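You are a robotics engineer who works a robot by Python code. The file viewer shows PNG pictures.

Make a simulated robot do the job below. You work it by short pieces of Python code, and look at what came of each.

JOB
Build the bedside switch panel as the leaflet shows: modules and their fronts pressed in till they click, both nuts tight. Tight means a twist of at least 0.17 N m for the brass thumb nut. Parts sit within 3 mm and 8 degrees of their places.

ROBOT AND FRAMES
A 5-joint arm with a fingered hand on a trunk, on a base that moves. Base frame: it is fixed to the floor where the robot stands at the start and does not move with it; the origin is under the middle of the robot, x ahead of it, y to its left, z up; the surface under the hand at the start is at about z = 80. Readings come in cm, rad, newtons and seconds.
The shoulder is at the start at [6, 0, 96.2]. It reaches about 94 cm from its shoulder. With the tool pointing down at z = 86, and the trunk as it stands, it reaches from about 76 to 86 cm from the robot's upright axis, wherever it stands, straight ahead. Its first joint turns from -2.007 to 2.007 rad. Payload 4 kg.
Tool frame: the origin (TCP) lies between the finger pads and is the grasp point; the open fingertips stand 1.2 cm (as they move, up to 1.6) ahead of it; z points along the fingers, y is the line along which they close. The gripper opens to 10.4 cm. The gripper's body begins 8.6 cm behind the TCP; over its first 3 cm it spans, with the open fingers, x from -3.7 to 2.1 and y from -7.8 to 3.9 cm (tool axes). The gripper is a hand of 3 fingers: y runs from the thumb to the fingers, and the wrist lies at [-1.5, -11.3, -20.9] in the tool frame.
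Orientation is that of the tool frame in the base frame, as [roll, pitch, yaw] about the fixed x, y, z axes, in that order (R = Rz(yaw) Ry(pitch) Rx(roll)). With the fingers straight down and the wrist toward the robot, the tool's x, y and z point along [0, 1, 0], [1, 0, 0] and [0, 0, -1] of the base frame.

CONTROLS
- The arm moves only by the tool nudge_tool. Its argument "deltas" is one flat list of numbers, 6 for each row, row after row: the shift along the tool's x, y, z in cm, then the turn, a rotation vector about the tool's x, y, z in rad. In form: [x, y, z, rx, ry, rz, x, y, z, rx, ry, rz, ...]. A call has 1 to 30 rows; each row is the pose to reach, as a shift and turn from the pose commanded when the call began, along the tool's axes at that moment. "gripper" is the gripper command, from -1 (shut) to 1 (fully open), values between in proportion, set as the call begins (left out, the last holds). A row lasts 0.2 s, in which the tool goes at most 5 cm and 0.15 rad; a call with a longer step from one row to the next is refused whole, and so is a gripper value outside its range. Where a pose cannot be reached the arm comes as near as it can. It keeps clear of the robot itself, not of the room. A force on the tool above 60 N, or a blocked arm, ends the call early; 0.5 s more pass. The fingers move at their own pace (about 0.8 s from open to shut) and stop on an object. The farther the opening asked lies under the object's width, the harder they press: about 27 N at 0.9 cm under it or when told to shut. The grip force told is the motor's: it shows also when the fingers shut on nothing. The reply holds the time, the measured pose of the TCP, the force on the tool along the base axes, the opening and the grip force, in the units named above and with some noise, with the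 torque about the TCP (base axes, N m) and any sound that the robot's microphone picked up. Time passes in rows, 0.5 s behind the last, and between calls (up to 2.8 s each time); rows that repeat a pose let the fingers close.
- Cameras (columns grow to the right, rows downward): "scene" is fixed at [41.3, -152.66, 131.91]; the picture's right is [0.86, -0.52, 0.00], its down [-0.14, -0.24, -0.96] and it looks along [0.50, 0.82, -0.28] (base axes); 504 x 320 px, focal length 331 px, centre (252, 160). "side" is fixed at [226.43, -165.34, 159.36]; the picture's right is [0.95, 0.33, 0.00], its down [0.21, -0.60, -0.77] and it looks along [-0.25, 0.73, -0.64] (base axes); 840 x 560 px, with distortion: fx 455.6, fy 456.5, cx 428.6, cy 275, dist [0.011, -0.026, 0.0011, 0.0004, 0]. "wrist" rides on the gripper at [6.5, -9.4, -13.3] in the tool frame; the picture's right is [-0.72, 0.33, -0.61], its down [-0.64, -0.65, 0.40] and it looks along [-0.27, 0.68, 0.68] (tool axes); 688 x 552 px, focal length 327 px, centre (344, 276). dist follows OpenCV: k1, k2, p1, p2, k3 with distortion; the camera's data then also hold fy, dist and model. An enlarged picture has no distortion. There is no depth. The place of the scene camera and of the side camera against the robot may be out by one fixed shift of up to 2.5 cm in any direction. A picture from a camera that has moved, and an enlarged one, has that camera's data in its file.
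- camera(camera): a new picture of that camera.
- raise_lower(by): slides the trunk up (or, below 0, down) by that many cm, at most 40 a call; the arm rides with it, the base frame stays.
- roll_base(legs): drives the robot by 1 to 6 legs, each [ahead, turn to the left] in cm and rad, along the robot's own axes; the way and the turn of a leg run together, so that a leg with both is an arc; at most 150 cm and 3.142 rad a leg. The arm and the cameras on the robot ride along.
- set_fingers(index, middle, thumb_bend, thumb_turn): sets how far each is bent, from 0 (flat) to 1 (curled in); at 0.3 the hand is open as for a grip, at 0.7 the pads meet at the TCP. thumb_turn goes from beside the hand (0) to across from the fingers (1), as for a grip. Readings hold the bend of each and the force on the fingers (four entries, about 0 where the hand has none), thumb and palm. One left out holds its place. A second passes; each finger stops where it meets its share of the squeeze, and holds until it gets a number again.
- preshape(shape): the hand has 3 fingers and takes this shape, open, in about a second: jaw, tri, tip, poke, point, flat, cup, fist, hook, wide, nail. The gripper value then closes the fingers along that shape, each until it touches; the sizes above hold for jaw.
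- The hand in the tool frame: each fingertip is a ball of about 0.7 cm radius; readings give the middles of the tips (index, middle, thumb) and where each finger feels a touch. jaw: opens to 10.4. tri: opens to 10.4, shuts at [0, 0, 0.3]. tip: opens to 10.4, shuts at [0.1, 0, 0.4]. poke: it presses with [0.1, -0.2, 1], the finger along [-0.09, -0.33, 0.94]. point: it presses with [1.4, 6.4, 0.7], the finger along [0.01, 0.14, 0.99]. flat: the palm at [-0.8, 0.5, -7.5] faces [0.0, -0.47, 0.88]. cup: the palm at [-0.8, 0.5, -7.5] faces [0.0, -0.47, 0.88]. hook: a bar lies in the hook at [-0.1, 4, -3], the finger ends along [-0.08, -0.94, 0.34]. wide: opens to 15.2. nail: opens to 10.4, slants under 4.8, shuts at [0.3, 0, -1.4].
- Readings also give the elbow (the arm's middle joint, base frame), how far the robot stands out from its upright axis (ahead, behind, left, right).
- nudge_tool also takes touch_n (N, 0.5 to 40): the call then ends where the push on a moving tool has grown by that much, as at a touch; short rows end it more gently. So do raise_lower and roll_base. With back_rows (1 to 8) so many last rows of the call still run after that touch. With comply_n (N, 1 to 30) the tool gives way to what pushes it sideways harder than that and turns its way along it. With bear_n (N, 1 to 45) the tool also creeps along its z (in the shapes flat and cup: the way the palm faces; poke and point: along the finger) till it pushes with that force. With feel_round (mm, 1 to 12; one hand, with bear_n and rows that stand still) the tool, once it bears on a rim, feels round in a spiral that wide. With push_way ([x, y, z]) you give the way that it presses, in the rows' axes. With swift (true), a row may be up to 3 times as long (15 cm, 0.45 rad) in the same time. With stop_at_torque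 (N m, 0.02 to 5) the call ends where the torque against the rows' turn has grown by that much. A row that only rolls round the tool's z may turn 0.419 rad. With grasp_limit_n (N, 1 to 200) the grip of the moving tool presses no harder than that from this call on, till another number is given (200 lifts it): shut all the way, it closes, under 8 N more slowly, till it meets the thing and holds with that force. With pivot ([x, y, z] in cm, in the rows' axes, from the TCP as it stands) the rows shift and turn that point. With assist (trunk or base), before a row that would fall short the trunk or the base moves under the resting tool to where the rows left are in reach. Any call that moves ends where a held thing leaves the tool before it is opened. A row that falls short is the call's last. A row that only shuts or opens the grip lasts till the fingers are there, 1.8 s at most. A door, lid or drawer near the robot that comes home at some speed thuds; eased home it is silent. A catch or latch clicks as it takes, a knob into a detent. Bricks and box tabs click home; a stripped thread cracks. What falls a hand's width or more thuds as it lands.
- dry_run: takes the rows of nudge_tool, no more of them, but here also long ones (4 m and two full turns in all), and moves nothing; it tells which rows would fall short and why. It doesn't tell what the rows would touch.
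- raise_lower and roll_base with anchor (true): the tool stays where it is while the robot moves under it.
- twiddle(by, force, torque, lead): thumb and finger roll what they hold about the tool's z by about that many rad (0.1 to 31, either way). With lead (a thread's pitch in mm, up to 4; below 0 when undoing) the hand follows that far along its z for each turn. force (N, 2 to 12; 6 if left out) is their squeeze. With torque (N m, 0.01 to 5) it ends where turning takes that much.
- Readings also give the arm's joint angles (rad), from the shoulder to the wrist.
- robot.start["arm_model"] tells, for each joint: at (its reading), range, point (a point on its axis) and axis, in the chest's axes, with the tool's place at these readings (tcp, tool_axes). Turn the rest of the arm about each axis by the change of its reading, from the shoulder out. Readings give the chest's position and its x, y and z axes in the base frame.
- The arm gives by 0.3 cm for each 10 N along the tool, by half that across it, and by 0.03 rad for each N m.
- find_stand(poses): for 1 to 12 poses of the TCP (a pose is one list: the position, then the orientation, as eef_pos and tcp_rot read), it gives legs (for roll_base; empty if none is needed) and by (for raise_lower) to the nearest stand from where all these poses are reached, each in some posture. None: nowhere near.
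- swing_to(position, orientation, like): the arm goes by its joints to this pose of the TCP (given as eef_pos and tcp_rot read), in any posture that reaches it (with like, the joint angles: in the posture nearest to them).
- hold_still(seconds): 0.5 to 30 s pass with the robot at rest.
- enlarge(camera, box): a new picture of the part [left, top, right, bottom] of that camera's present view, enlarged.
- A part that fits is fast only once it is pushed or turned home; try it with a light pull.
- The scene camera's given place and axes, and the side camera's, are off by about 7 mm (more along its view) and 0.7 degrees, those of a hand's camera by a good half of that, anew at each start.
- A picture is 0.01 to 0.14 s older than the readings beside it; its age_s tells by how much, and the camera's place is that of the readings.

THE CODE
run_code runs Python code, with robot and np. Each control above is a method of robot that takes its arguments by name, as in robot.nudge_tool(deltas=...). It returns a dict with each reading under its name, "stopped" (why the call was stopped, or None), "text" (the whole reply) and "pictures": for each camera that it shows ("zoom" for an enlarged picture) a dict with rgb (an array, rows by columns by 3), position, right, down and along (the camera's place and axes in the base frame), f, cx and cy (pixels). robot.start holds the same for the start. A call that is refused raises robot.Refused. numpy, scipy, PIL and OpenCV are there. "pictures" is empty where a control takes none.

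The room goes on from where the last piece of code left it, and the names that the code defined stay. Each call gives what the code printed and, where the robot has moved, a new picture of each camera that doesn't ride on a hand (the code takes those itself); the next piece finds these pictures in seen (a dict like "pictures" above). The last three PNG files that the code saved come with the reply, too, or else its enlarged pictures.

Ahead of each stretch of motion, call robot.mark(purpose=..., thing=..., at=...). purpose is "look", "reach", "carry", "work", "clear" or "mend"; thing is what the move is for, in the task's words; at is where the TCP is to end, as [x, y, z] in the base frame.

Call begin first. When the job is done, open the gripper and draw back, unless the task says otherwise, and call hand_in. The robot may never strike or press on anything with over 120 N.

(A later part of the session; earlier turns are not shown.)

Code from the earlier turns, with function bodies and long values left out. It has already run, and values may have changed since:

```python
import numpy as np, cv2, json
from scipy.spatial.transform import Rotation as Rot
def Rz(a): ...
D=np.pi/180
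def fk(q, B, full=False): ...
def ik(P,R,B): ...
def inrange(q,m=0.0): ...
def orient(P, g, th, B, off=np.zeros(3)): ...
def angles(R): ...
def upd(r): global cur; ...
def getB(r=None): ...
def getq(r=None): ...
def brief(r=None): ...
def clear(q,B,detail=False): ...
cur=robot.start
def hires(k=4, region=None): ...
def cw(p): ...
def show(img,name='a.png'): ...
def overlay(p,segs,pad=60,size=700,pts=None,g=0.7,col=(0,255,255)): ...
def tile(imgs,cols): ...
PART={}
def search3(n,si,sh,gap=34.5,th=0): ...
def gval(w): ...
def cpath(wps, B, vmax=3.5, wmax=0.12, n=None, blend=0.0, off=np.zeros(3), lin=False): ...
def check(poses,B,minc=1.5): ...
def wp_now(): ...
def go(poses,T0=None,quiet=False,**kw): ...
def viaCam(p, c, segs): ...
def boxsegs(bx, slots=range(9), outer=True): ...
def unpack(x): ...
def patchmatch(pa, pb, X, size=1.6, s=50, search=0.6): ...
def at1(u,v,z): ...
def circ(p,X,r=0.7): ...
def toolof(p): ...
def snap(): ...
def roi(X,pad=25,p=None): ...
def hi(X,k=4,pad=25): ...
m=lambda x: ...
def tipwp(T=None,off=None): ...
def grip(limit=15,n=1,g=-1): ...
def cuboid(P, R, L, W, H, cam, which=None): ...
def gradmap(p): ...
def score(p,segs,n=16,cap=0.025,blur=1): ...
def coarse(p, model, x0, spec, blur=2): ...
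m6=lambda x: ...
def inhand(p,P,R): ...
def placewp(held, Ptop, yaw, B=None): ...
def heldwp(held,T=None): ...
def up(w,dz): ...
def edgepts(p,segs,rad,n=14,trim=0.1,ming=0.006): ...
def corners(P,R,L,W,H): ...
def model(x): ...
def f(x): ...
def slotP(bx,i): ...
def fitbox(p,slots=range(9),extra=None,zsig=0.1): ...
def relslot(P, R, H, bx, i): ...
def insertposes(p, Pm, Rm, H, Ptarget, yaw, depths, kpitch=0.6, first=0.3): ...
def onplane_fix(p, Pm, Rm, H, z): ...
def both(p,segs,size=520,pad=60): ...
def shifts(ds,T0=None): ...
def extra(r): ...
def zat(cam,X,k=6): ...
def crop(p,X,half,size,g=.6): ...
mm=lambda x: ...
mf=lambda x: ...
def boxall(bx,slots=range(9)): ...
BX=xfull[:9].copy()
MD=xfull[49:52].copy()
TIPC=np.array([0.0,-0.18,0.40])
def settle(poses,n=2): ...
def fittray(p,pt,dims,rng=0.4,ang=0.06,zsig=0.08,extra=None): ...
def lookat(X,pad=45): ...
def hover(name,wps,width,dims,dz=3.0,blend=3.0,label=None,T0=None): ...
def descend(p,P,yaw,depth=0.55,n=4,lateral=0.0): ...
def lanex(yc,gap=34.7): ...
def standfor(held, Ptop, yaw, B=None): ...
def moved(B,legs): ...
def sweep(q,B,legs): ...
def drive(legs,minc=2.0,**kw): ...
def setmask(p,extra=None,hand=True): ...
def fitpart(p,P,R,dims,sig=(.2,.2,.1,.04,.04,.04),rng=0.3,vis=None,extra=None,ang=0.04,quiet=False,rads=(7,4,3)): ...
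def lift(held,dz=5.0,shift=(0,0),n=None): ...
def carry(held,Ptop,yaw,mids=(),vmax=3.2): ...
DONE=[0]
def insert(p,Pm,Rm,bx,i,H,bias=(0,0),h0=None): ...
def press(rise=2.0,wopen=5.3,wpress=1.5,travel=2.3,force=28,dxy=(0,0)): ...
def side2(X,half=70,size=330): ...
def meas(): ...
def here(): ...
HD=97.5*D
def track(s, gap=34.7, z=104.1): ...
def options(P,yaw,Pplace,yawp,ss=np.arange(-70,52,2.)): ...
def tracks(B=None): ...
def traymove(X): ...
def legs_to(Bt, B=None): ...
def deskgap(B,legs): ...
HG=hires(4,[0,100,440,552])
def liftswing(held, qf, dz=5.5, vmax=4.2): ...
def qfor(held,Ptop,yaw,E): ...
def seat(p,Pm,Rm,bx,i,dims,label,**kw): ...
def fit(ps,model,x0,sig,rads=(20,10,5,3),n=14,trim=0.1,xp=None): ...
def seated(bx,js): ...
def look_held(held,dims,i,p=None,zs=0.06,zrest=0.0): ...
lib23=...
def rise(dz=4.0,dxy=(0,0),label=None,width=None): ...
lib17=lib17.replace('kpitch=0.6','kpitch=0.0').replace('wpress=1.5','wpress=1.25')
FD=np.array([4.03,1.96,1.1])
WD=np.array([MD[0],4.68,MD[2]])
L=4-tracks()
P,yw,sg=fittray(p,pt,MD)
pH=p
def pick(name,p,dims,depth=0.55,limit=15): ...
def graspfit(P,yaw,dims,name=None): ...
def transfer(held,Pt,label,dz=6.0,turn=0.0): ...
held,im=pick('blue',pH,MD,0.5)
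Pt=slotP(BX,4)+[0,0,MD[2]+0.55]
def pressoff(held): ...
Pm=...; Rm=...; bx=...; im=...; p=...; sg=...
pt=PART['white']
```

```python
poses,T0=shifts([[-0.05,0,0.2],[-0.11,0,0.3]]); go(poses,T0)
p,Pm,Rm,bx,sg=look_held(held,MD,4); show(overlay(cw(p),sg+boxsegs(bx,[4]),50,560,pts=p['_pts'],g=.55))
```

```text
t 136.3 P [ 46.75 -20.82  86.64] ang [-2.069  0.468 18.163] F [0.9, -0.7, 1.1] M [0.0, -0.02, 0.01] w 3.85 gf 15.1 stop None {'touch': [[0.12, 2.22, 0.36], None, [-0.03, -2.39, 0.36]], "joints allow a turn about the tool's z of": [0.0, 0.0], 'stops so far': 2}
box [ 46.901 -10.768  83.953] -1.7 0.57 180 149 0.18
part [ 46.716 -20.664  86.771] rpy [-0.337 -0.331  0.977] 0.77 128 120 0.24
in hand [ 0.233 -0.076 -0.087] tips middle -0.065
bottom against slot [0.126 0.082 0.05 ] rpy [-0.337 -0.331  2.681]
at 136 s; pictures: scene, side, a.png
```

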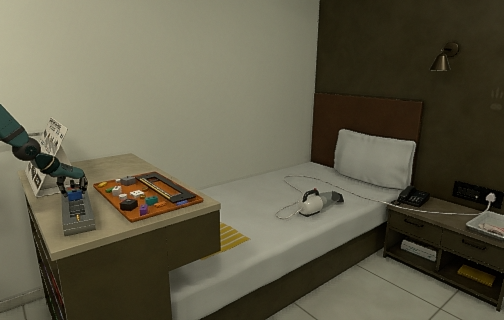

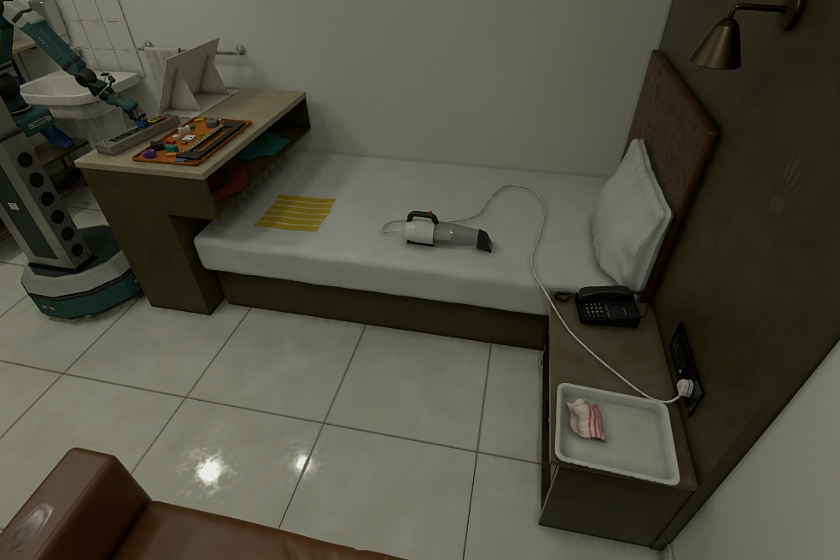

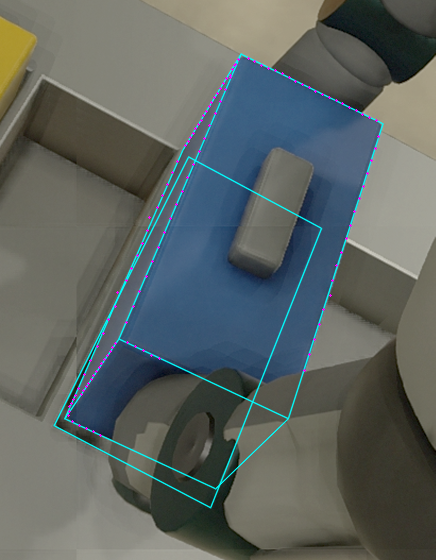

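```python
print(cur['fingertips'])
def align(p,Pm,Rm,bx,i,H,h=0.08,ztop=0.0):
    poses,T0=insertposes(p,Pm,Rm,H,slotP(bx,i)+[0,0,ztop],bx[3],[h+0.02,h,h],kpitch=0.0);return go(poses,T0,quiet=True)
def insert(p,Pm,Rm,bx,i,H,bias=(0,0),h0=None):
    tgt=slotP(bx,i)+Rz(bx[3])@[bias[0],bias[1],0];hb=(Pm-Rm[:,2]*H)[2]-bx[2]
    hs=[hb-0.05,hb*0.5] if hb>0.2 else [max(hb,0.05)]
    poses,T0=insertposes(p,Pm,Rm,H,tgt,bx[3],hs+list(np.arange(-0.05,-1.6,-0.18)),kpitch=0.0)
    z0=meas()[0][2];r=go(poses,T0,touch_n=4,quiet=True);depth=z0-meas()[0][2]-hb;print('depth',round(depth,2),r['contact_force'],r['moment'],bool(r['stopped']));return depth
align(p,Pm,Rm,bx,4,MD[2],0.06)
p,Pm,Rm,bx,sg=look_held(held,MD,4); e,rp=relslot(Pm,Rm,MD[2],bx,4); print(cur['fingertips'])
im=None
if abs(e[0])<0.12 and abs(e[1])<0.12 and abs(rp[2])<1.5:
    im=seat(p,Pm,Rm,bx,4,MD,'blue module',dxy=pressoff(held))
    if im is None: p,Pm,Rm,bx,sg=look_held(held,MD,4)
if im is None: im=both(p,sg+boxsegs(bx,[4]),420)
show(im)
```

```text
[[0.15, 2.59, 0.36], [-0.94, -0.3, -5.87], [-0.06, -2.72, 0.23]]
box [ 47.024 -10.661  83.844] -1.8 0.59 179 143 0.35
part [ 46.743 -20.738  86.833] rpy [ 2.472  0.352 -4.245] 0.84 128 122 0.21
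in hand [ 0.268 -0.052 -0.097] tips middle -0.095
bottom against slot [0.025 0.033 0.223] rpy [ 2.472  0.352 -2.445]
bottom against slot [0.025 0.033 0.223] rpy [ 2.472  0.352 -2.445]
[[0.04, 2.62, 0.38], [-0.94, -0.3, -5.87], [0.1, -2.81, 0.28]]
at 137 s; pictures: scene, side, a.png
```

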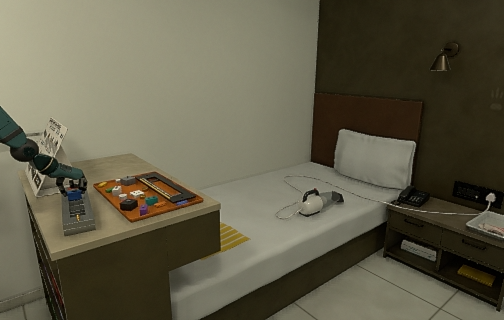

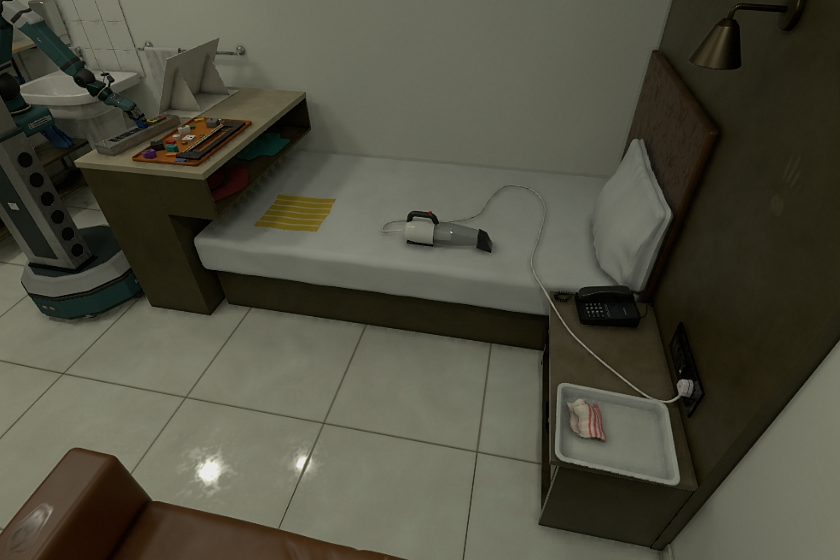

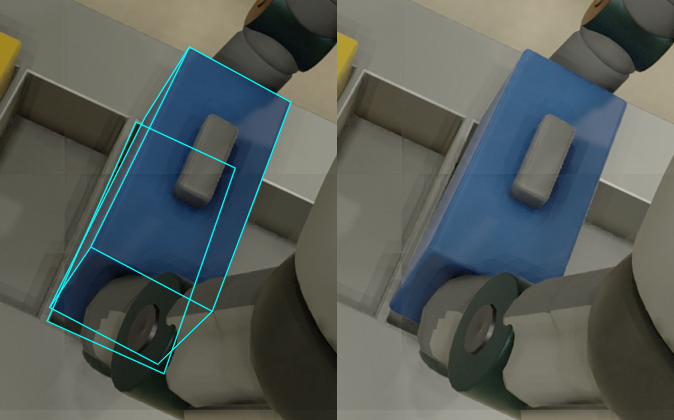

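```python
align(p,Pm,Rm,bx,4,MD[2],0.15)
p,Pm,Rm,bx,sg=look_held(held,MD,4); e,rp=relslot(Pm,Rm,MD[2],bx,4); print(cur['fingertips'])
im=None
if abs(e[0])<0.12 and abs(e[1])<0.12 and abs(rp[2])<1.3:
    im=seat(p,Pm,Rm,bx,4,MD,'blue module',dxy=pressoff(held))
    if im is None: p,Pm,Rm,bx,sg=look_held(held,MD,4); print(cur['fingertips'],cur['touch'])
if im is None: im=both(p,sg+boxsegs(bx,[4]),420)
show(im)
```

```text
box [ 46.894 -10.683  83.913] -1.73 0.6 190 152 0.25
part [ 46.582 -20.72   86.8  ] rpy [ 0.785  0.481 -3.238] 0.84 130 116 0.24
in hand [ 0.277 -0.062 -0.094] tips middle -0.095
bottom against slot [-0.031 -0.008  0.12 ] rpy [ 0.785  0.481 -1.507]
bottom against slot [-0.031 -0.008  0.12 ] rpy [ 0.785  0.481 -1.507]
[[0.04, 2.62, 0.38], [-0.94, -0.3, -5.87], [0.1, -2.81, 0.28]]
at 138 s; pictures: scene, side, a.png
```

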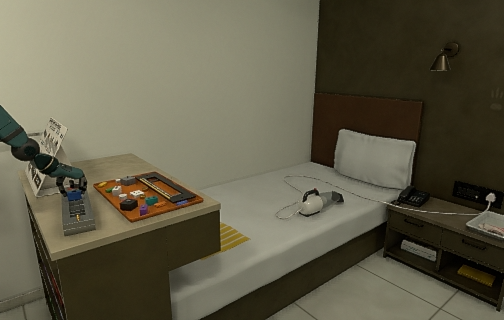

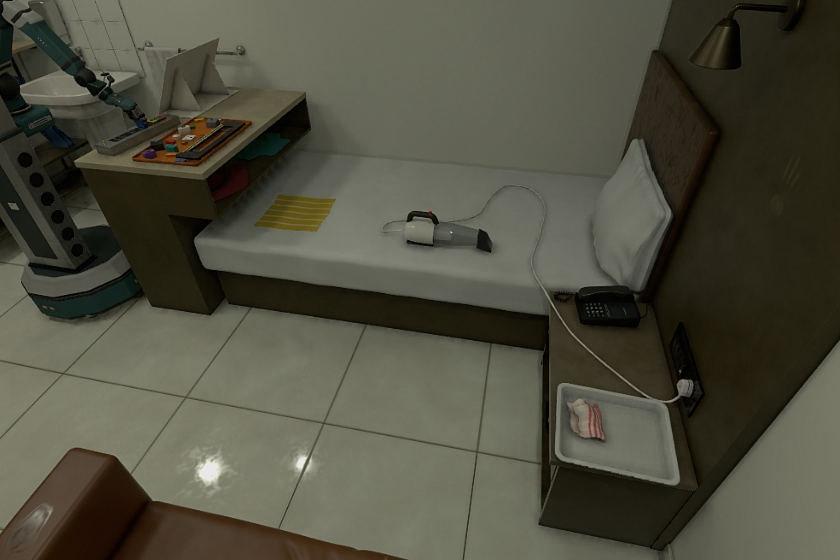

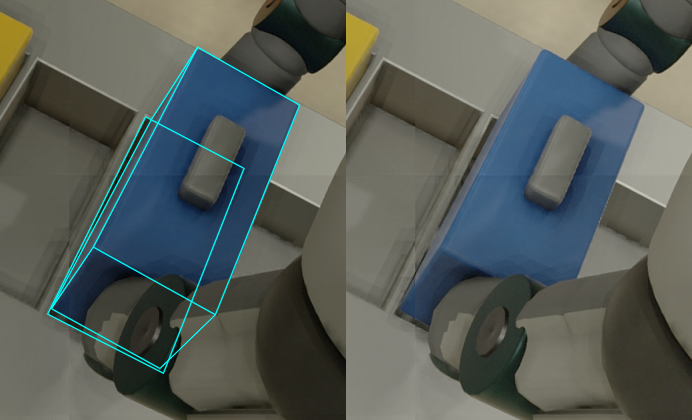

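```python
im=seat(p,Pm,Rm,bx,4,MD,'blue module',dxy=pressoff(held))
if im is None:
    p,Pm,Rm,bx,sg=look_held(held,MD,4); print(cur['fingertips'],cur['touch']); im=both(p,sg+boxsegs(bx,[4]),420)
show(im)
```

```text
depth 1.24 [0.8, 1.1, 0.6] [0.0, 0.0, -0.02] True
t 145.8 P [ 46.69 -20.85  86.1 ] ang [-1.143  0.525 17.304] F [-4.9, -4.5, 27.4] M [-0.11, 0.43, 0.06] w 1.52 gf 7.5 stop None {'touch': [[-0.5, 1.22, 1.08], None, [-0.49, -1.64, 1.08]], "joints allow a turn about the tool's z of": [0.0, 0.0], 'heard': 'snap', 'stops so far': 2}
heard snap
at 146 s; pictures: scene, side, a.png
```

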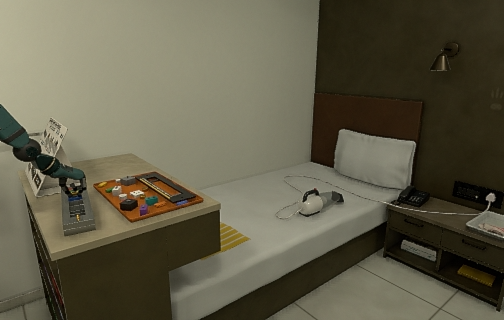

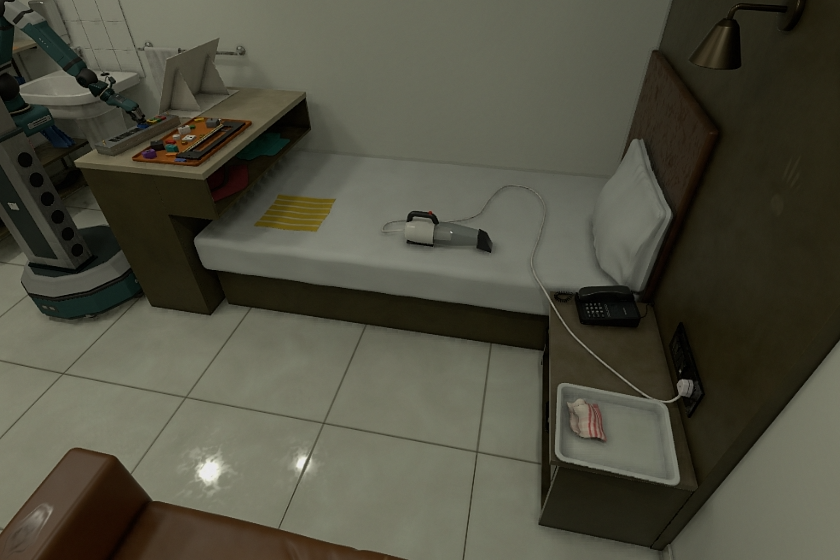

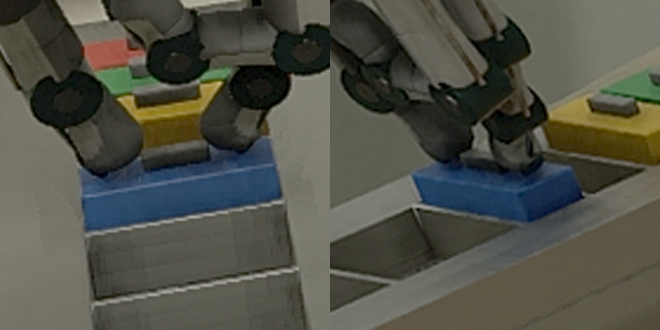

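```python
lib24=r'''
FREE=(TIPC,np.eye(3))
def tracklegs(s1,B=None):
    B=getB() if B is None else B;s0=tracks(B)
    if s0>1 and s1<-1:
        l1=legs_to(track(0),B);return l1+legs_to(track(s1),moved(B,l1))
    if s0<-1 and s1>1:
        l1=legs_to(track(0),B);return l1+legs_to(track(s1),moved(B,l1))
    return legs_to(track(s1),B)
def qhover(P,yaw,E):
    R,ph=orient(np.array(P,float),yaw,0,E,TIPC);return ik(P-R@TIPC,R,E)
def pathlen(q,B,legs):
    Ps=[fk(q,moved(B,list(legs[:i])+[[s*u,t*u]]))[0] for i,(s,t) in enumerate(legs) for u in np.linspace(0,1,8)]
    return float(np.linalg.norm(np.diff(Ps,axis=0),axis=1).sum())
'''
open('lib24.py','w').write(lib24); exec(lib24)
pt=PART['white']; B=getB(); legs=[[-7.6,0],[-31,31/35.0]]; E=moved(B,legs); print(E,E[3]/D,track(-31),deskgap(B,legs))
qf=qhover(pt['p']+[0,-1,6.0],pt['yaw'],E); print(qf,sweep(qf,B,legs),pathlen(qf,B,legs),fk(qf,B)[0])
robot.mark(purpose='reach',thing='white module',at=list(pt['p']))
liftswing(FREE,qf,4.0); drive(legs)
p=hover('white',[],6.0,MD,label='white module')
P,yw,sg=fittray(p,pt,MD); pt.update(p=P,yaw=yw); pH=p
show(overlay(cw(p),sg,120,380))
```

```text
[ 18.789 -80.113 104.17    2.577] 147.62823716916787 [ 19.751 -79.645 104.1     2.595] 35.4
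[ 1.675  1.128  0.685  0.669 -0.235] 17.441548081113652 46.25968230900955 [ 80.14  -39.329  89.531]
base [ 19.19 -80.02] 147.81 planned [ 18.919 -79.873] 147.63 off lane 12.45 stop None None
t 154.6 P [ 62.11 -13.39  86.56] ang [62.201  0.261 -7.506] F [0.1, 0.1, -0.2] M [0.0, 0.01, 0.01] w 5.91 gf 0.0 stop None {"joints allow a turn about the tool's z of": [0.0, 0.0], 'stops so far': 2}
part [ 62.202 -13.808  83.004] rpy [-0.015 -0.002 61.765] 0.92 168 147 0.47
at 155 s; pictures: scene, side, a.png
```

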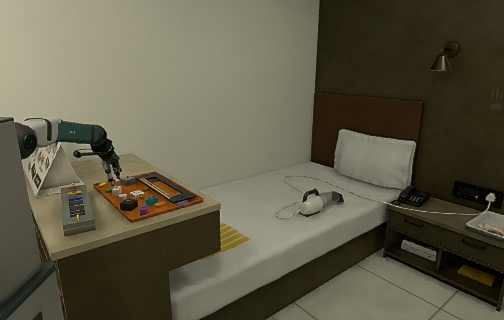

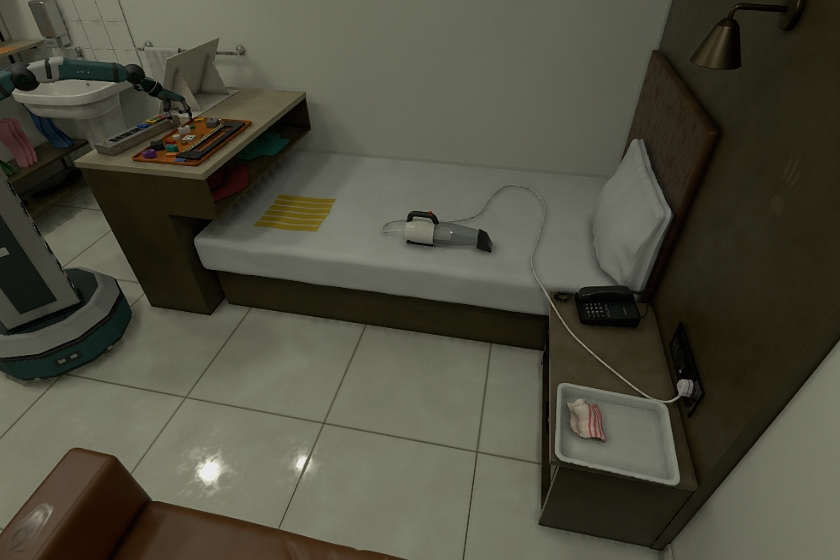

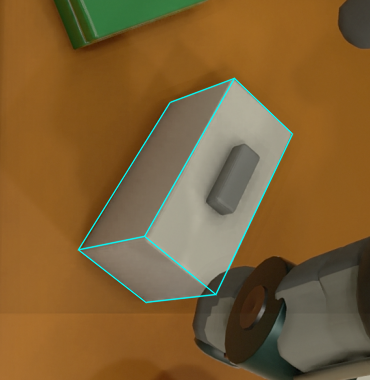

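```python
def transfer2(held,Pt,label,dz=6.0,hd=None):
    robot.mark(purpose='carry',thing=label,at=list(Pt))
    sp=30+standfor(held,Pt,BX[3],track(30));legs=tracklegs(sp);E=moved(getB(),legs)
    legs[-1][0]+=standfor(held,Pt,BX[3],E);E=moved(getB(),legs)
    qf=qfor(held,Pt+[0.3,-1.0,2.6],BX[3],E);g=deskgap(getB(),legs);print('legs',np.array(legs),'gap',g,'qf',qf);assert g>33.8 and inrange(qf,0.01) and sweep(qf,getB(),legs)>2
    liftswing(held,qf,dz);drive(legs);carry(held,Pt,BX[3],vmax=1.6)
held,im=pick('white',pH,MD,0.55); print(cur['fingertips'])
assert 3.6<cur['width']<4.3
Pt=slotP(BX,3)+[0,0,MD[2]+0.4]; transfer2(held,Pt,'white module')
p,Pm,Rm,bx,sg=look_held(held,MD,3); print(cur['fingertips']); show(tile([im,overlay(cw(p),sg+boxsegs(bx,[3]),50,420,pts=p['_pts'])],2))
```

```text
t 157.4 P [ 62.31 -13.75  82.87] ang [62.091 -0.204 -7.85 ] F [0.1, -0.9, 0.0] M [-0.02, -0.01, 0.0] w 4.03 gf 14.7 stop None {'mean force': [0.23, 0.18, -0.03], 'touch': [[0.15, 2.1, 0.36], None, [0.03, -2.4, 0.29]], "joints allow a turn about the tool's z of": [0.0, 0.0], 'stops so far': 2}
[[0.05, 2.53, 0.38], [-0.89, -0.24, -5.25], [0.06, -2.93, 0.29]] [13.6, 0.1, 0.1, 0.0, 13.6, 0.1]
part [ 62.159 -13.777  83.1  ] rpy [-0.488 -0.086 62.767] 0.82 141 117 0.48
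in hand [ 0.106 -0.165 -0.301] tips middle -0.2
[[0.05, 2.53, 0.38], [-0.89, -0.24, -5.25], [0.06, -2.93, 0.29]]
legs [[15.49  -0.468]
 [15.49  -0.41 ]
 [39.997  0.   ]] gap 34.9 qf [ 1.923  0.313  2.141  0.026 -0.225]
base [ -1.01 -14.14] 96.29 planned [ -1.839 -14.874] 97.5 off lane 0.93 stop None None
tilt left -0.77
t 167.6 P [ 46.84 -18.47  86.74] ang [-2.333 -0.034 -8.021] F [0.1, 0.5, -0.3] M [0.02, 0.0, 0.0] w 3.79 gf 15.2 stop None {'mean force': [0.02, 0.48, -0.06], 'touch': [[0.03, 2.2, 0.36], None, [0.03, -2.27, 0.29]], "joints allow a turn about the tool's z of": [0.0, 0.0], 'stops so far': 2}
box [ 46.884 -10.643  84.105] -1.63 0.52 196 182 0.38
part [ 46.652 -18.36   87.153] rpy [-0.882 -0.069 -1.146] 0.75 136 118 0.54
in hand [-0.014 -0.143 -0.24 ] tips middle -0.175
bottom against slot [-0.009 -0.268  0.28 ] rpy [-0.882 -0.069  0.484]
[[-0.03, 2.46, 0.49], [-0.89, -0.25, -5.86], [-0.07, -2.81, 0.28]]
at 168 s; pictures: scene, side, a.png
```

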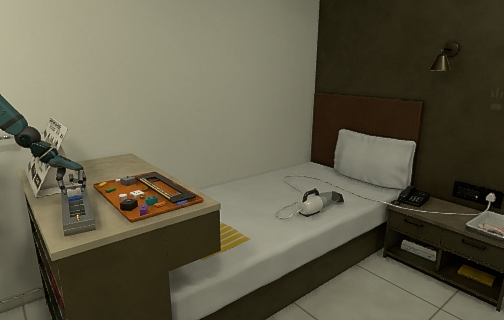

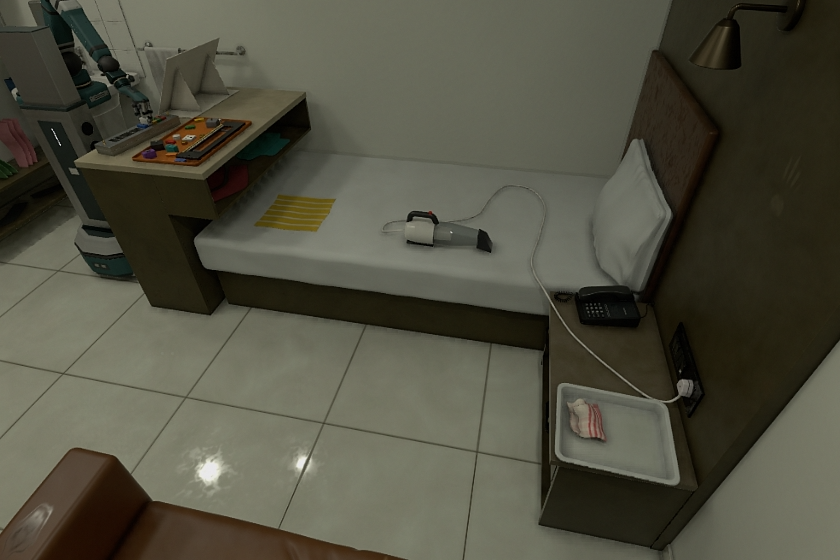

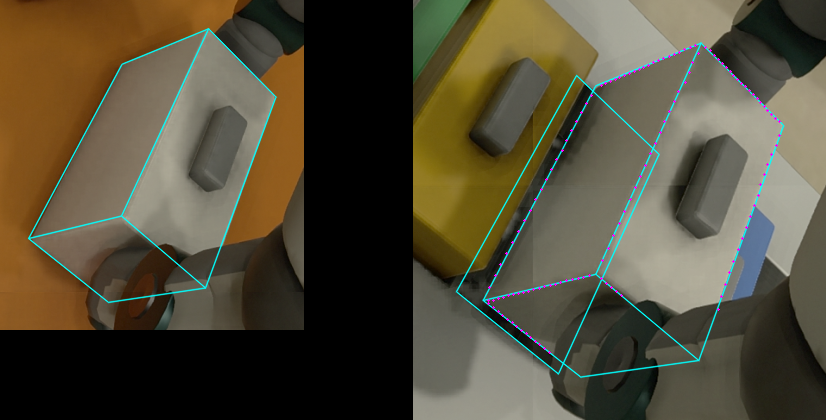

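```python
def servo_seat(held,p,Pm,Rm,bx,i,dims,label,tol=0.13,**kw):
    for k in range(3):
        e=Rz(bx[3]).T@(Pm-Rm[:,2]*dims[2]-slotP(bx,i));yw=Rot.from_matrix(Rz(bx[3]).T@Rm).as_euler('xyz',degrees=True)[2]
        if max(abs(e[:2]))<tol and abs(yw)<1.3: break
        if k==2: return both(p,sg+boxsegs(bx,[i]),420)
        align(p,Pm,Rm,bx,i,dims[2],0.13);p,Pm,Rm,bx,sg=look_held(held,dims,i)
    held=inhand(p,Pm,Rm)
    im=seat(p,Pm,Rm,bx,i,dims,label,dxy=pressoff(held),**kw)
    if im is None:
        p,Pm,Rm,bx,sg=look_held(held,dims,i);print(cur['fingertips'],cur['touch']);im=both(p,sg+boxsegs(bx,[i]),420)
    globals().update(p=p,Pm=Pm,Rm=Rm,bx=bx)
    return im
show(servo_seat(held,p,Pm,Rm,bx,3,MD,'white module'))
for n,si in (('black',6),('grey',5)):
    pt=PART[n]; print(n,pt['p'],pt['yaw']/D,options(pt['p']-[0,0,.5],pt['yaw'],slotP(BX,si)+[0,0,1.5],BX[3],np.arange(-2,54,6.)))
print(tracks())
```

```text
box [ 46.836 -10.726  83.915] -1.64 0.59 225 218 0.39
part [ 46.686 -18.141  86.854] rpy [-0.76  -0.388 -1.662] 0.61 113 102 0.44
in hand [-0.036 -0.142 -0.239] tips middle -0.165
bottom against slot [0.082 0.043 0.171] rpy [-0.76  -0.388 -0.017]
depth 0.19 [1.1, -0.3, 0.6] [0.0, -0.02, -0.03] True
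NOT IN
box [ 46.903 -10.725  83.931] -1.62 0.59 199 171 0.36
part [ 46.703 -18.318  86.463] rpy [ 0.156 -0.329 -0.47 ] 0.56 109 93 0.4
in hand [-0.164 -0.094 -0.218] tips middle -0.11
bottom against slot [ 0.031 -0.091 -0.235] rpy [ 0.156 -0.329  1.148]
[[-0.08, 2.59, 0.42], [-0.89, -0.25, -5.86], [-0.2, -2.81, 0.29]] [[-0.13, 2.17, 0.43], None, [-0.16, -2.3, 0.27]]
black [ 63.239 -30.298  83.07 ] -46.466203366472655 [(40, 21, 118, 1.53, 22.6, -4, 80, 26.6), (46, 17, 122, 1.36, 21.6, 0, 78, 25.6), (52, 14, 126, 1.14, 19.5, 3, 81, 24.7)]
grey [68.847 -3.204 83.04 ] 22.82549282036687 [(-2, 8, 67, 0.36, 7.8, 14, 88, 18.5), (4, 6, 67, 0.78, 7.3, 17, 92, 17.7), (10, 3, 71, 0.96, 6.9, 21, 96, 17.0), (16, 0, 75, 1.09, 6.5, 25, 100, 16.2), (22, -4, 80, 1.18, 6.1, 29, 104, 15.4), (28, -7, 84, 1.24, 5.6, 33, 108, 14.5), (34, -11, 88, 1.27, 3.8, 37, 113, 13.7), (40, -14, 93, 1.29, 2.0, 42, 117, 12.8), (46, -18, 97, 1.29, 0.0, 48, 122, 11.9), (52, -22, 102, 1.27, -2.0, 53, 126, 10.9)]
40.599999999992576
at 170 s; pictures: scene, side, a.png
```

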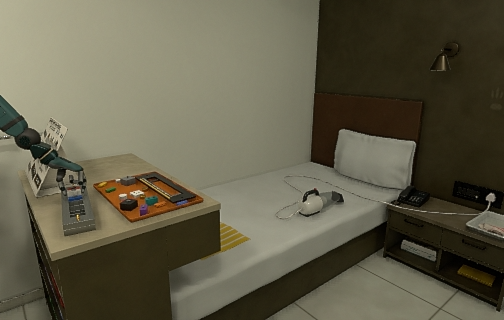

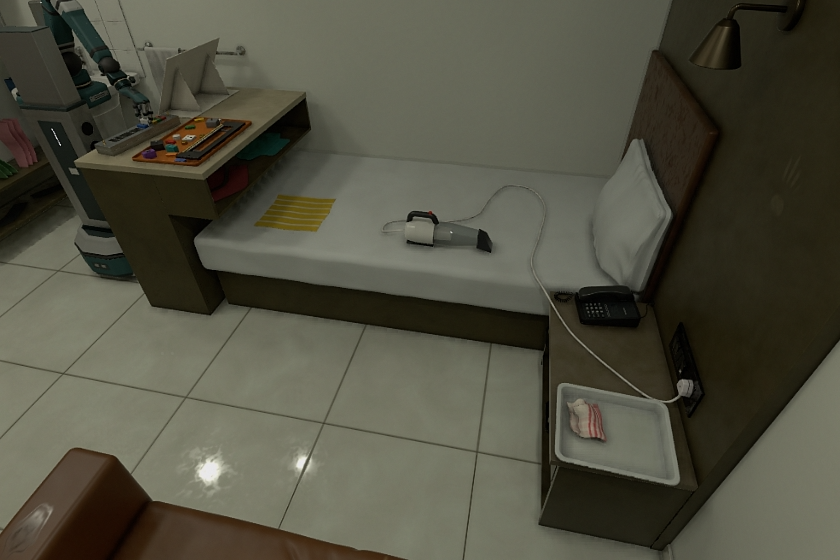

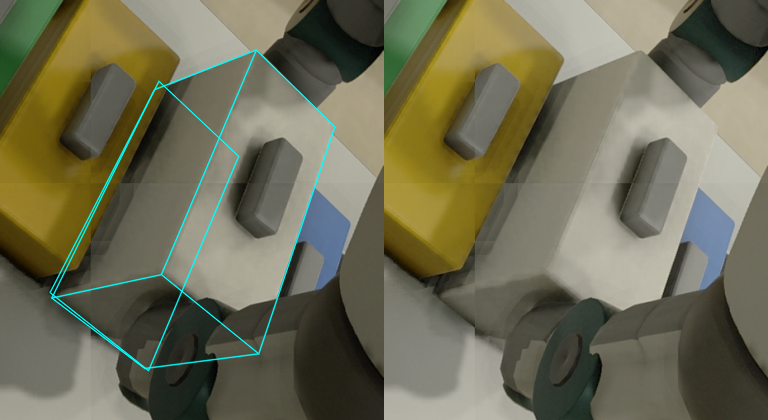

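```python
Pm2=onplane_fix(p,Pm,Rm,MD[2],bx[2]); e,rp=relslot(Pm2,Rm,MD[2],bx,3)
_lh=look_held
def look_held(held,dims,i,p=None,zs=0.06,zrest=0.0,zb=0.14):
    p=p or hires(4,[120,200,560,552]);P,R=toolof(p);P0=P+R@held[0];R0=R@held[1]
    bx=fitbox(p,extra=[corners(P0+[0,0,.1],R0,*(np.array(dims)+.3))]+seated(BX,DONE))
    Pm,Rm,sg=fitpart(p,P0,R0,dims,rng=0.08,ang=0.02,sig=(.2,.2,zs,.04,.02,.04),extra=seated(bx,[j for j in DONE if j<i]));tp=np.array(p['reading']['fingertips'])
    print('in hand',inhand(p,Pm,Rm)[0],'tips',tp[0],tp[2])
    d=slotP(bx,i)+[0,0,zrest]-np.array(cw(p)['position']);bx=bx.copy();bx[:3]-=d*(zb/d[2])   # the box lies that much farther along the line of sight
    e,rp=relslot(Pm-[0,0,zrest],Rm,dims[2],bx,i)
    return p,Pm,Rm,bx,sg
poses,T0=insertposes(p,Pm2,Rm,MD[2],slotP(bx,3)+[0.02,0,0],bx[3]+0.6*D,[0.15,0.15,0.05]+list(np.arange(-0.1,-1.6,-0.18)),kpitch=0.0)
z0=meas()[0][2]; r=go(poses,T0,touch_n=4); d=z0-meas()[0][2]; print('depth',d)
if d>0.8:
    robot.mark(purpose='work',thing='white module',at=list(slotP(BX,3)+[0,0,2.2]))
    h=press(dxy=pressoff(inhand(p,Pm,Rm))); print(h); DONE+= [3] if h else []; show(side2(slotP(BX,3)+[0,0,1]))
else:
    p,Pm,Rm,bx,sg=look_held(held,MD,3); show(both(p,sg+boxsegs(bx,[3]),500))
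```

```text
bottom against slot [-0.117  0.044  0.   ] rpy [ 0.156 -0.329  1.148]
t 172.7 P [ 46.94 -18.25  85.26] ang [-3.221 -0.261 -7.219] F [0.0, -0.6, 2.1] M [-0.02, 0.02, 0.01] w 3.81 gf 15.2 stop stopped in row 12: the force on the tool changed by as much as was asked; the commanded pose now lies on the row's line, as far along as the tool got {'touch': [[-0.08, 2.19, 0.43], None, [-0.13, -2.37, 0.32]], "joints allow a turn about the tool's z of": [0.0, 0.0], 'stops so far': 2, 'stopped in row 12': "the force on the tool changed by as much as was asked; the commanded pose now lies on the row's line, as far along as the tool got"}
depth 1.0369748744810465
t 178.6 P [ 46.91 -18.59  86.09] ang [-3.421 -0.488 -7.277] F [-2.2, 0.4, 22.3] M [0.09, 0.15, -0.01] w 1.42 gf 4.9 stop None {'touch': [[0.34, 0.99, 1.04], None, [0.26, -1.44, 1.02]], "joints allow a turn about the tool's z of": [0.0, 0.0], 'heard': 'snap', 'stops so far': 2}
snap
at 179 s; pictures: scene, side, a.png
```

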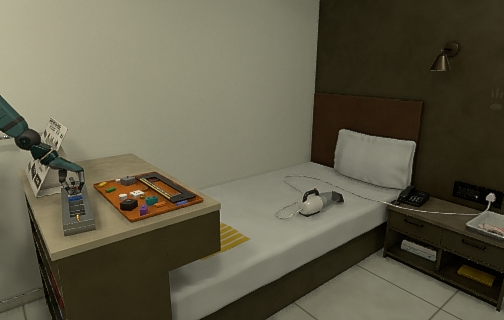

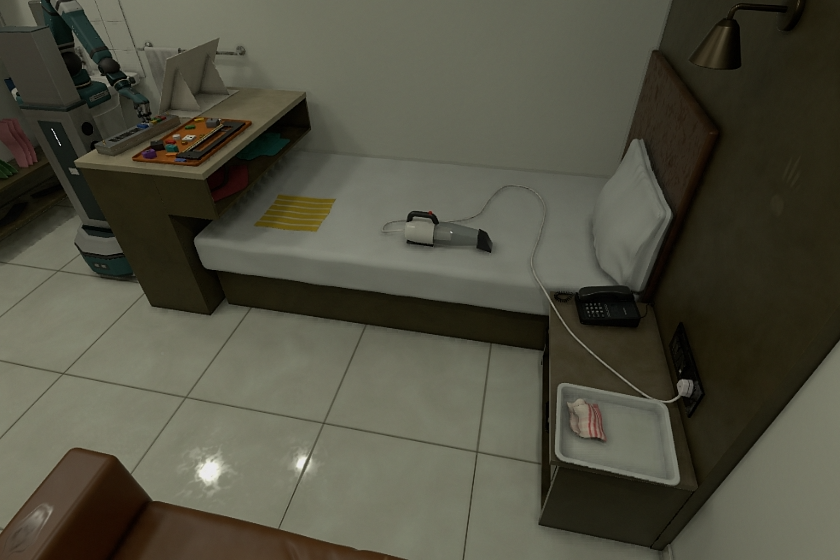

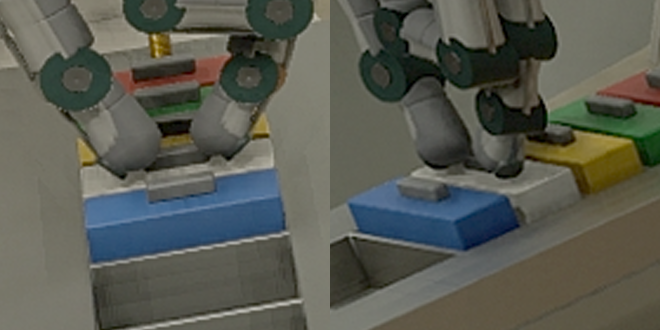

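```python
pt=PART['black']; B=getB(); legs=[[1.5,-10*D]]; E=moved(B,legs)
qf=qhover(pt['p']+[0,0,3.0],pt['yaw'],E); print(qf/D,deskgap(B,legs),np.array(angles(fk(qf,E)[1]))/D)
qf=qhover(pt['p']+[-0.5,1,5.5],pt['yaw'],E); print(qf/D,sweep(qf,B,legs),fk(qf,B)[0]); assert inrange(qf,0.01)
robot.mark(purpose='reach',thing='black module',at=list(pt['p']))
liftswing(FREE,qf,3.5); drive(legs)
p=hover('black',[],6.0,WD,label='black module')
P,yw,sg=fittray(p,pt,WD,rng=0.5); pt.update(p=P,yaw=yw); pH=p
show(overlay(cw(p),sg,100,420,pts=p['_pts'],g=.5))
```

```text
[109.309  42.629  89.038   7.349  29.838] 34.0 [-46.469  -0.001  19.047]
[108.724  38.952  91.12    8.718  30.614] 13.688862950029268 [ 64.775 -19.653  88.949]
base [ -1.09 -12.69] 86.16 planned [ -1.103 -12.612] 86.26 off lane 1.04 stop None None
t 183.8 P [ 63.45 -30.6   86.36] ang [-46.542  -0.086  19.137] F [-1.7, 0.0, -0.5] M [0.02, -0.01, 0.02] w 5.87 gf 0.0 stop None {"joints allow a turn about the tool's z of": [0.0, 0.0], 'stops so far': 2}
part [ 63.181 -30.725  83.029] rpy [ -0.003   0.    -46.102] 0.71 82 79 0.34
at 184 s; pictures: scene, side, a.png
```

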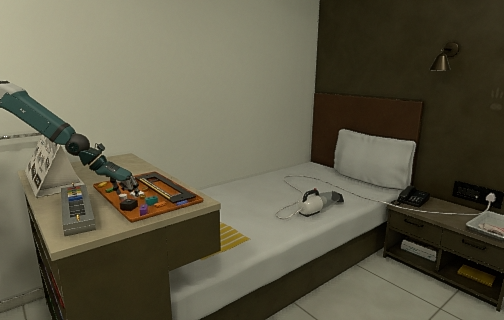

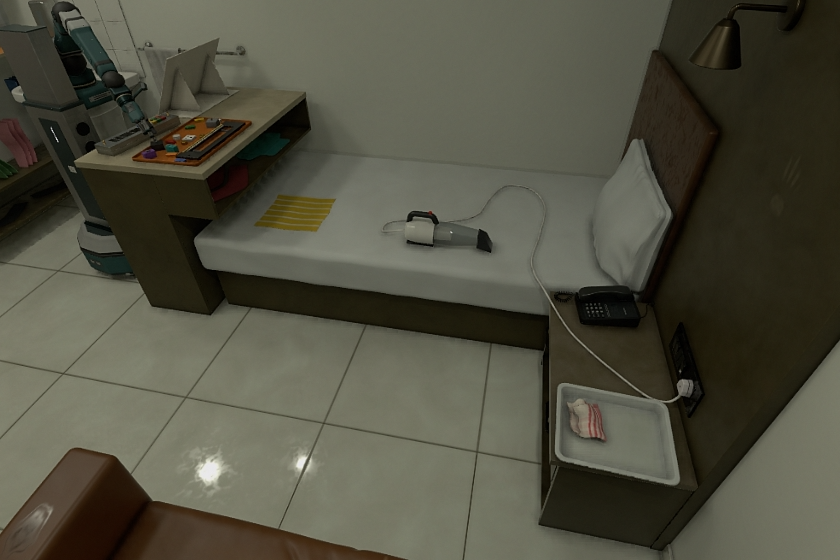

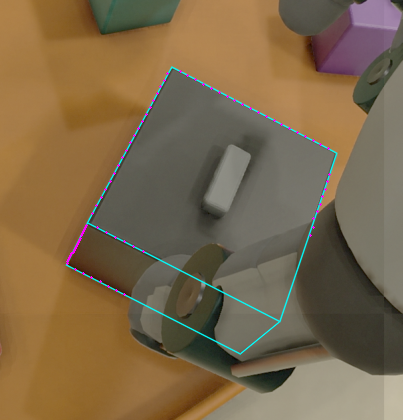

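```python
held,im=pick('black',pH,WD,0.55,limit=18)
assert 3.5<cur['width']<4.3
Pt=slotP(BX,6)+[0,0,WD[2]+0.45]; robot.mark(purpose='carry',thing='black module',at=list(Pt))
B=getB(); legs=[[-11,HD-B[3]]]; E=moved(B,legs); legs.append([standfor(held,Pt,BX[3],E),0]); E=moved(B,legs); print(legs,deskgap(B,legs),E[0]-lanex(E[1]))
T0=here(); w=heldwp(held,T0); e=(np.array([53.5,-21,89.5]),w[1]+14*D,0.)
go(cpath([w,up(w,5.5),e],B,blend=2,off=held[0],vmax=3.2),T0,quiet=True); drive(legs)
carry(held,Pt,BX[3],[lambda w,w1:(w1[0]+[0.6,-1.2,2.4],w1[1],w1[2])])
p,Pm,Rm,bx,sg=look_held(held,WD,6); show(tile([im,overlay(cw(p),sg+boxsegs(bx,[6]),50,460,pts=p['_pts'],g=.5)],2))
```

```text
t 186.6 P [ 63.29 -30.96  82.77] ang [-46.065   0.141  18.277] F [0.1, 0.4, 0.3] M [-0.02, -0.02, -0.04] w 3.82 gf 18.1 stop None {'mean force': [-0.06, -0.14, -0.14], 'touch': [[0.0, 2.24, 0.43], None, [0.11, -2.36, 0.29]], "joints allow a turn about the tool's z of": [0.0, 0.0], 'stops so far': 2}
[[-0.01, 2.55, 0.38], [-0.76, -0.38, -5.19], [0.09, -2.78, 0.4]] [16.6, 0.1, 0.1, 0.0, 16.6, 0.0]
part [ 63.453 -30.727  83.004] rpy [  0.11    0.561 -45.024] 0.64 75 74 0.22
in hand [ 0.383 -0.084 -0.164] tips middle -0.115
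[[-11, np.float64(0.1971485643887474)], [-31.29431049350023, 0]] 33.9 -0.04397916509112143
base [  3.11 -54.27] 97.17 planned [  3.36  -54.693] 97.5 off lane -0.24 stop None None
tilt left -0.5
t 195.5 P [ 46.27 -29.86  86.8 ] ang [-2.681 -0.36  17.647] F [-0.1, -0.2, -0.6] M [0.0, 0.05, 0.0] w 3.75 gf 18.0 stop None {'mean force': [-0.23, 0.25, -0.55], 'touch': [[-0.07, 2.21, 0.33], None, [-0.02, -2.31, 0.31]], "joints allow a turn about the tool's z of": [0.0, 0.0], 'stops so far': 2}
box [ 46.865 -10.638  83.905] -1.79 0.38 126 99 0.31
part [ 46.243 -29.299  86.92 ] rpy [-0.846  0.064 -2.563] 0.65 73 73 0.1
in hand [ 0.378 -0.106 -0.135] tips [0.03 2.54 0.41] [ 0.09 -2.78  0.4 ]
bottom against slot [-0.119  0.044  0.387] rpy [-0.846  0.064 -0.775]
at 196 s; pictures: scene, side, a.png
```

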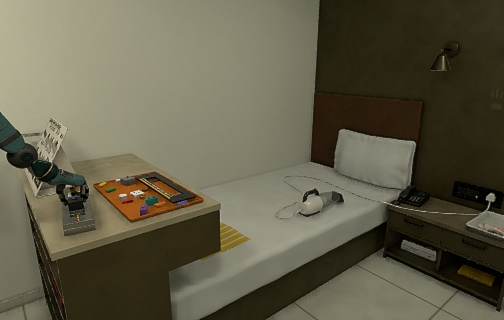

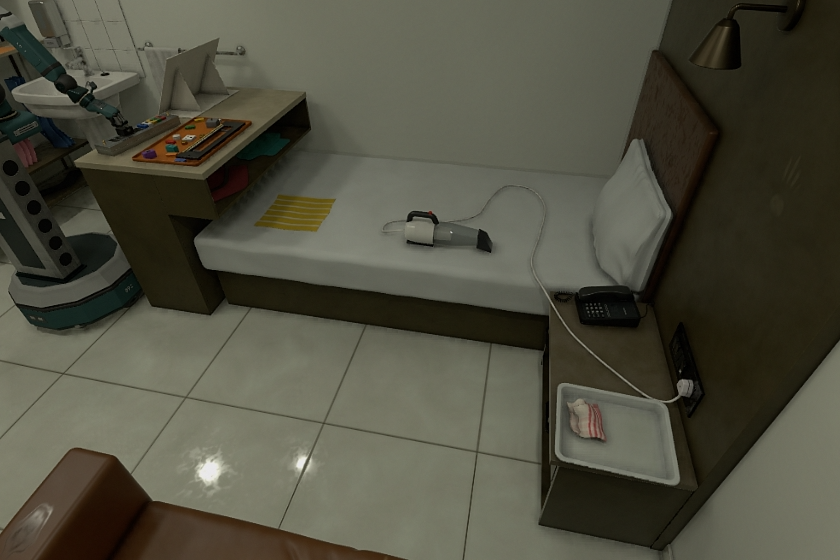

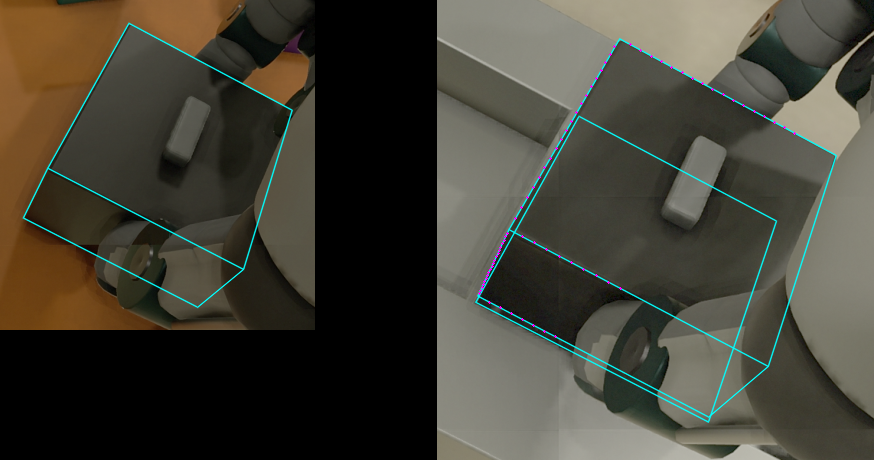

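```python
def servo_seat(held,p,Pm,Rm,bx,i,dims,label,tol=0.07,**kw):
    for k in range(3):
        e=Rz(bx[3]).T@(Pm-Rm[:,2]*dims[2]-slotP(bx,i));yw=Rot.from_matrix(Rz(bx[3]).T@Rm).as_euler('xyz',degrees=True)[2]
        if max(abs(e[:2]))<(tol if k==0 else 0.11) and abs(yw)<1.3: break
        if k==2: 
            globals().update(p=p,Pm=Pm,Rm=Rm,bx=bx);return both(p,sg+boxsegs(bx,[i]),420)
        align(p,Pm,Rm,bx,i,dims[2],0.15);p,Pm,Rm,bx,sg=look_held(held,dims,i)
    held=inhand(p,Pm,Rm)
    im=seat(p,Pm,Rm,bx,i,dims,label,dxy=pressoff(held),**kw)
    if im is None:
        p,Pm,Rm,bx,sg=look_held(held,dims,i);print(cur['fingertips'],cur['touch']);im=both(p,sg+boxsegs(bx,[i]),420)
    globals().update(p=p,Pm=Pm,Rm=Rm,bx=bx)
    return im
show(servo_seat(held,p,Pm,Rm,bx,6,WD,'black module')); print(DONE,tracks())
```

```text
box [ 46.897 -10.733  83.871] -1.66 0.39 126 97 0.42
part [ 46.387 -29.471  86.742] rpy [-0.088 -0.099 -1.675] 0.66 74 71 0.3
in hand [ 0.382 -0.126 -0.152] tips [0.03 2.54 0.41] [ 0.09 -2.78  0.4 ]
bottom against slot [-0.041  0.008  0.244] rpy [-0.088 -0.099 -0.018]
depth 0.08 [-1.3, 0.2, -0.8] [0.05, 0.03, 0.01] True
NOT IN
box [ 46.872 -10.573  84.149] -1.81 0.34 112 76 0.39
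part [ 46.346 -29.39   86.581] rpy [ 0.958 -0.312 -1.414] 0.66 75 68 0.21
in hand [ 0.365 -0.26  -0.199] tips [-0.01  2.43  0.38] [-0.07 -2.89  0.29]
bottom against slot [ 0.004 -0.022 -0.196] rpy [ 0.958 -0.312  0.392]
[[-0.01, 2.43, 0.38], [-0.76, -0.31, -5.78], [-0.07, -2.89, 0.29]] [[0.08, 2.13, 0.45], None, [0.03, -2.38, 0.32]]
[0, 2, 1, 4, 3] 0.29999999999486704
at 198 s; pictures: scene, side, a.png
```

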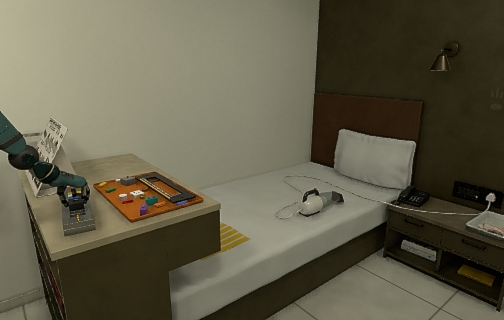

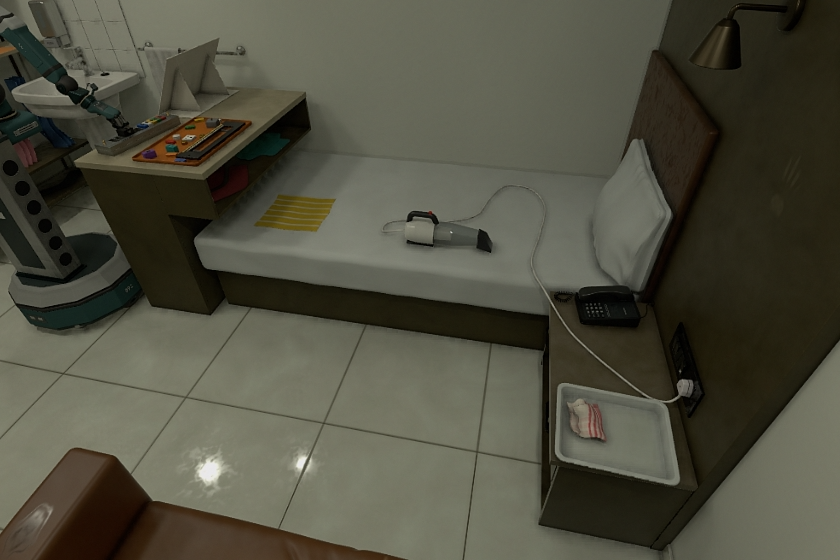

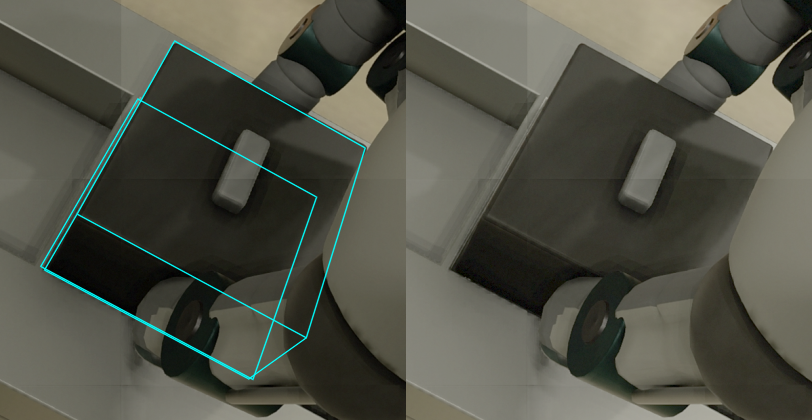

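```python
def feel(mm=2,n=8):
    P,R=meas();r=upd(robot.nudge_tool(deltas=[0.]*18,bear_n=n,feel_round=mm,push_way=[float(v) for v in R.T@[0,0,-1.]]));brief();P2,_=meas();print('went',P2-P,r['fingertips']);return P[2]-P2[2]
d=feel(2,8)
p,Pm,Rm,bx,sg=look_held(held,WD,6); show(both(p,sg+boxsegs(bx,[6]),380))
```

```text
t 215.7 P [ 46.59 -29.69  85.37] ang [-1.858 -0.307 16.903] F [0.1, 0.7, 2.7] M [0.05, 0.05, -0.08] w 3.74 gf 17.6 stop None {'mean force': [-0.54, 0.22, 4.38], 'touch': [[-0.12, 2.08, 0.42], None, [-0.24, -2.51, 0.37]], "joints allow a turn about the tool's z of": [0.0, 0.0], 'the tool went since the first touch': [-0.05, 0.08, 0.05], 'stops so far': 2}
went [-0.06  -0.009 -0.898] [[-0.1, 2.51, 0.39], [-0.76, -0.31, -5.78], [-0.05, -2.91, 0.26]]
box [ 46.895 -10.865  83.887] -1.74 0.39 125 97 0.32
part [ 46.345 -29.54   85.526] rpy [-0.123 -0.725 -1.918] 0.5 60 55 0.38
in hand [ 0.331 -0.232 -0.195] tips [-0.1   2.51  0.39] [-0.05 -2.91  0.26]
bottom against slot [-0.031  0.07  -0.989] rpy [-0.123 -0.725 -0.182]
at 216 s; pictures: scene, side, a.png
```

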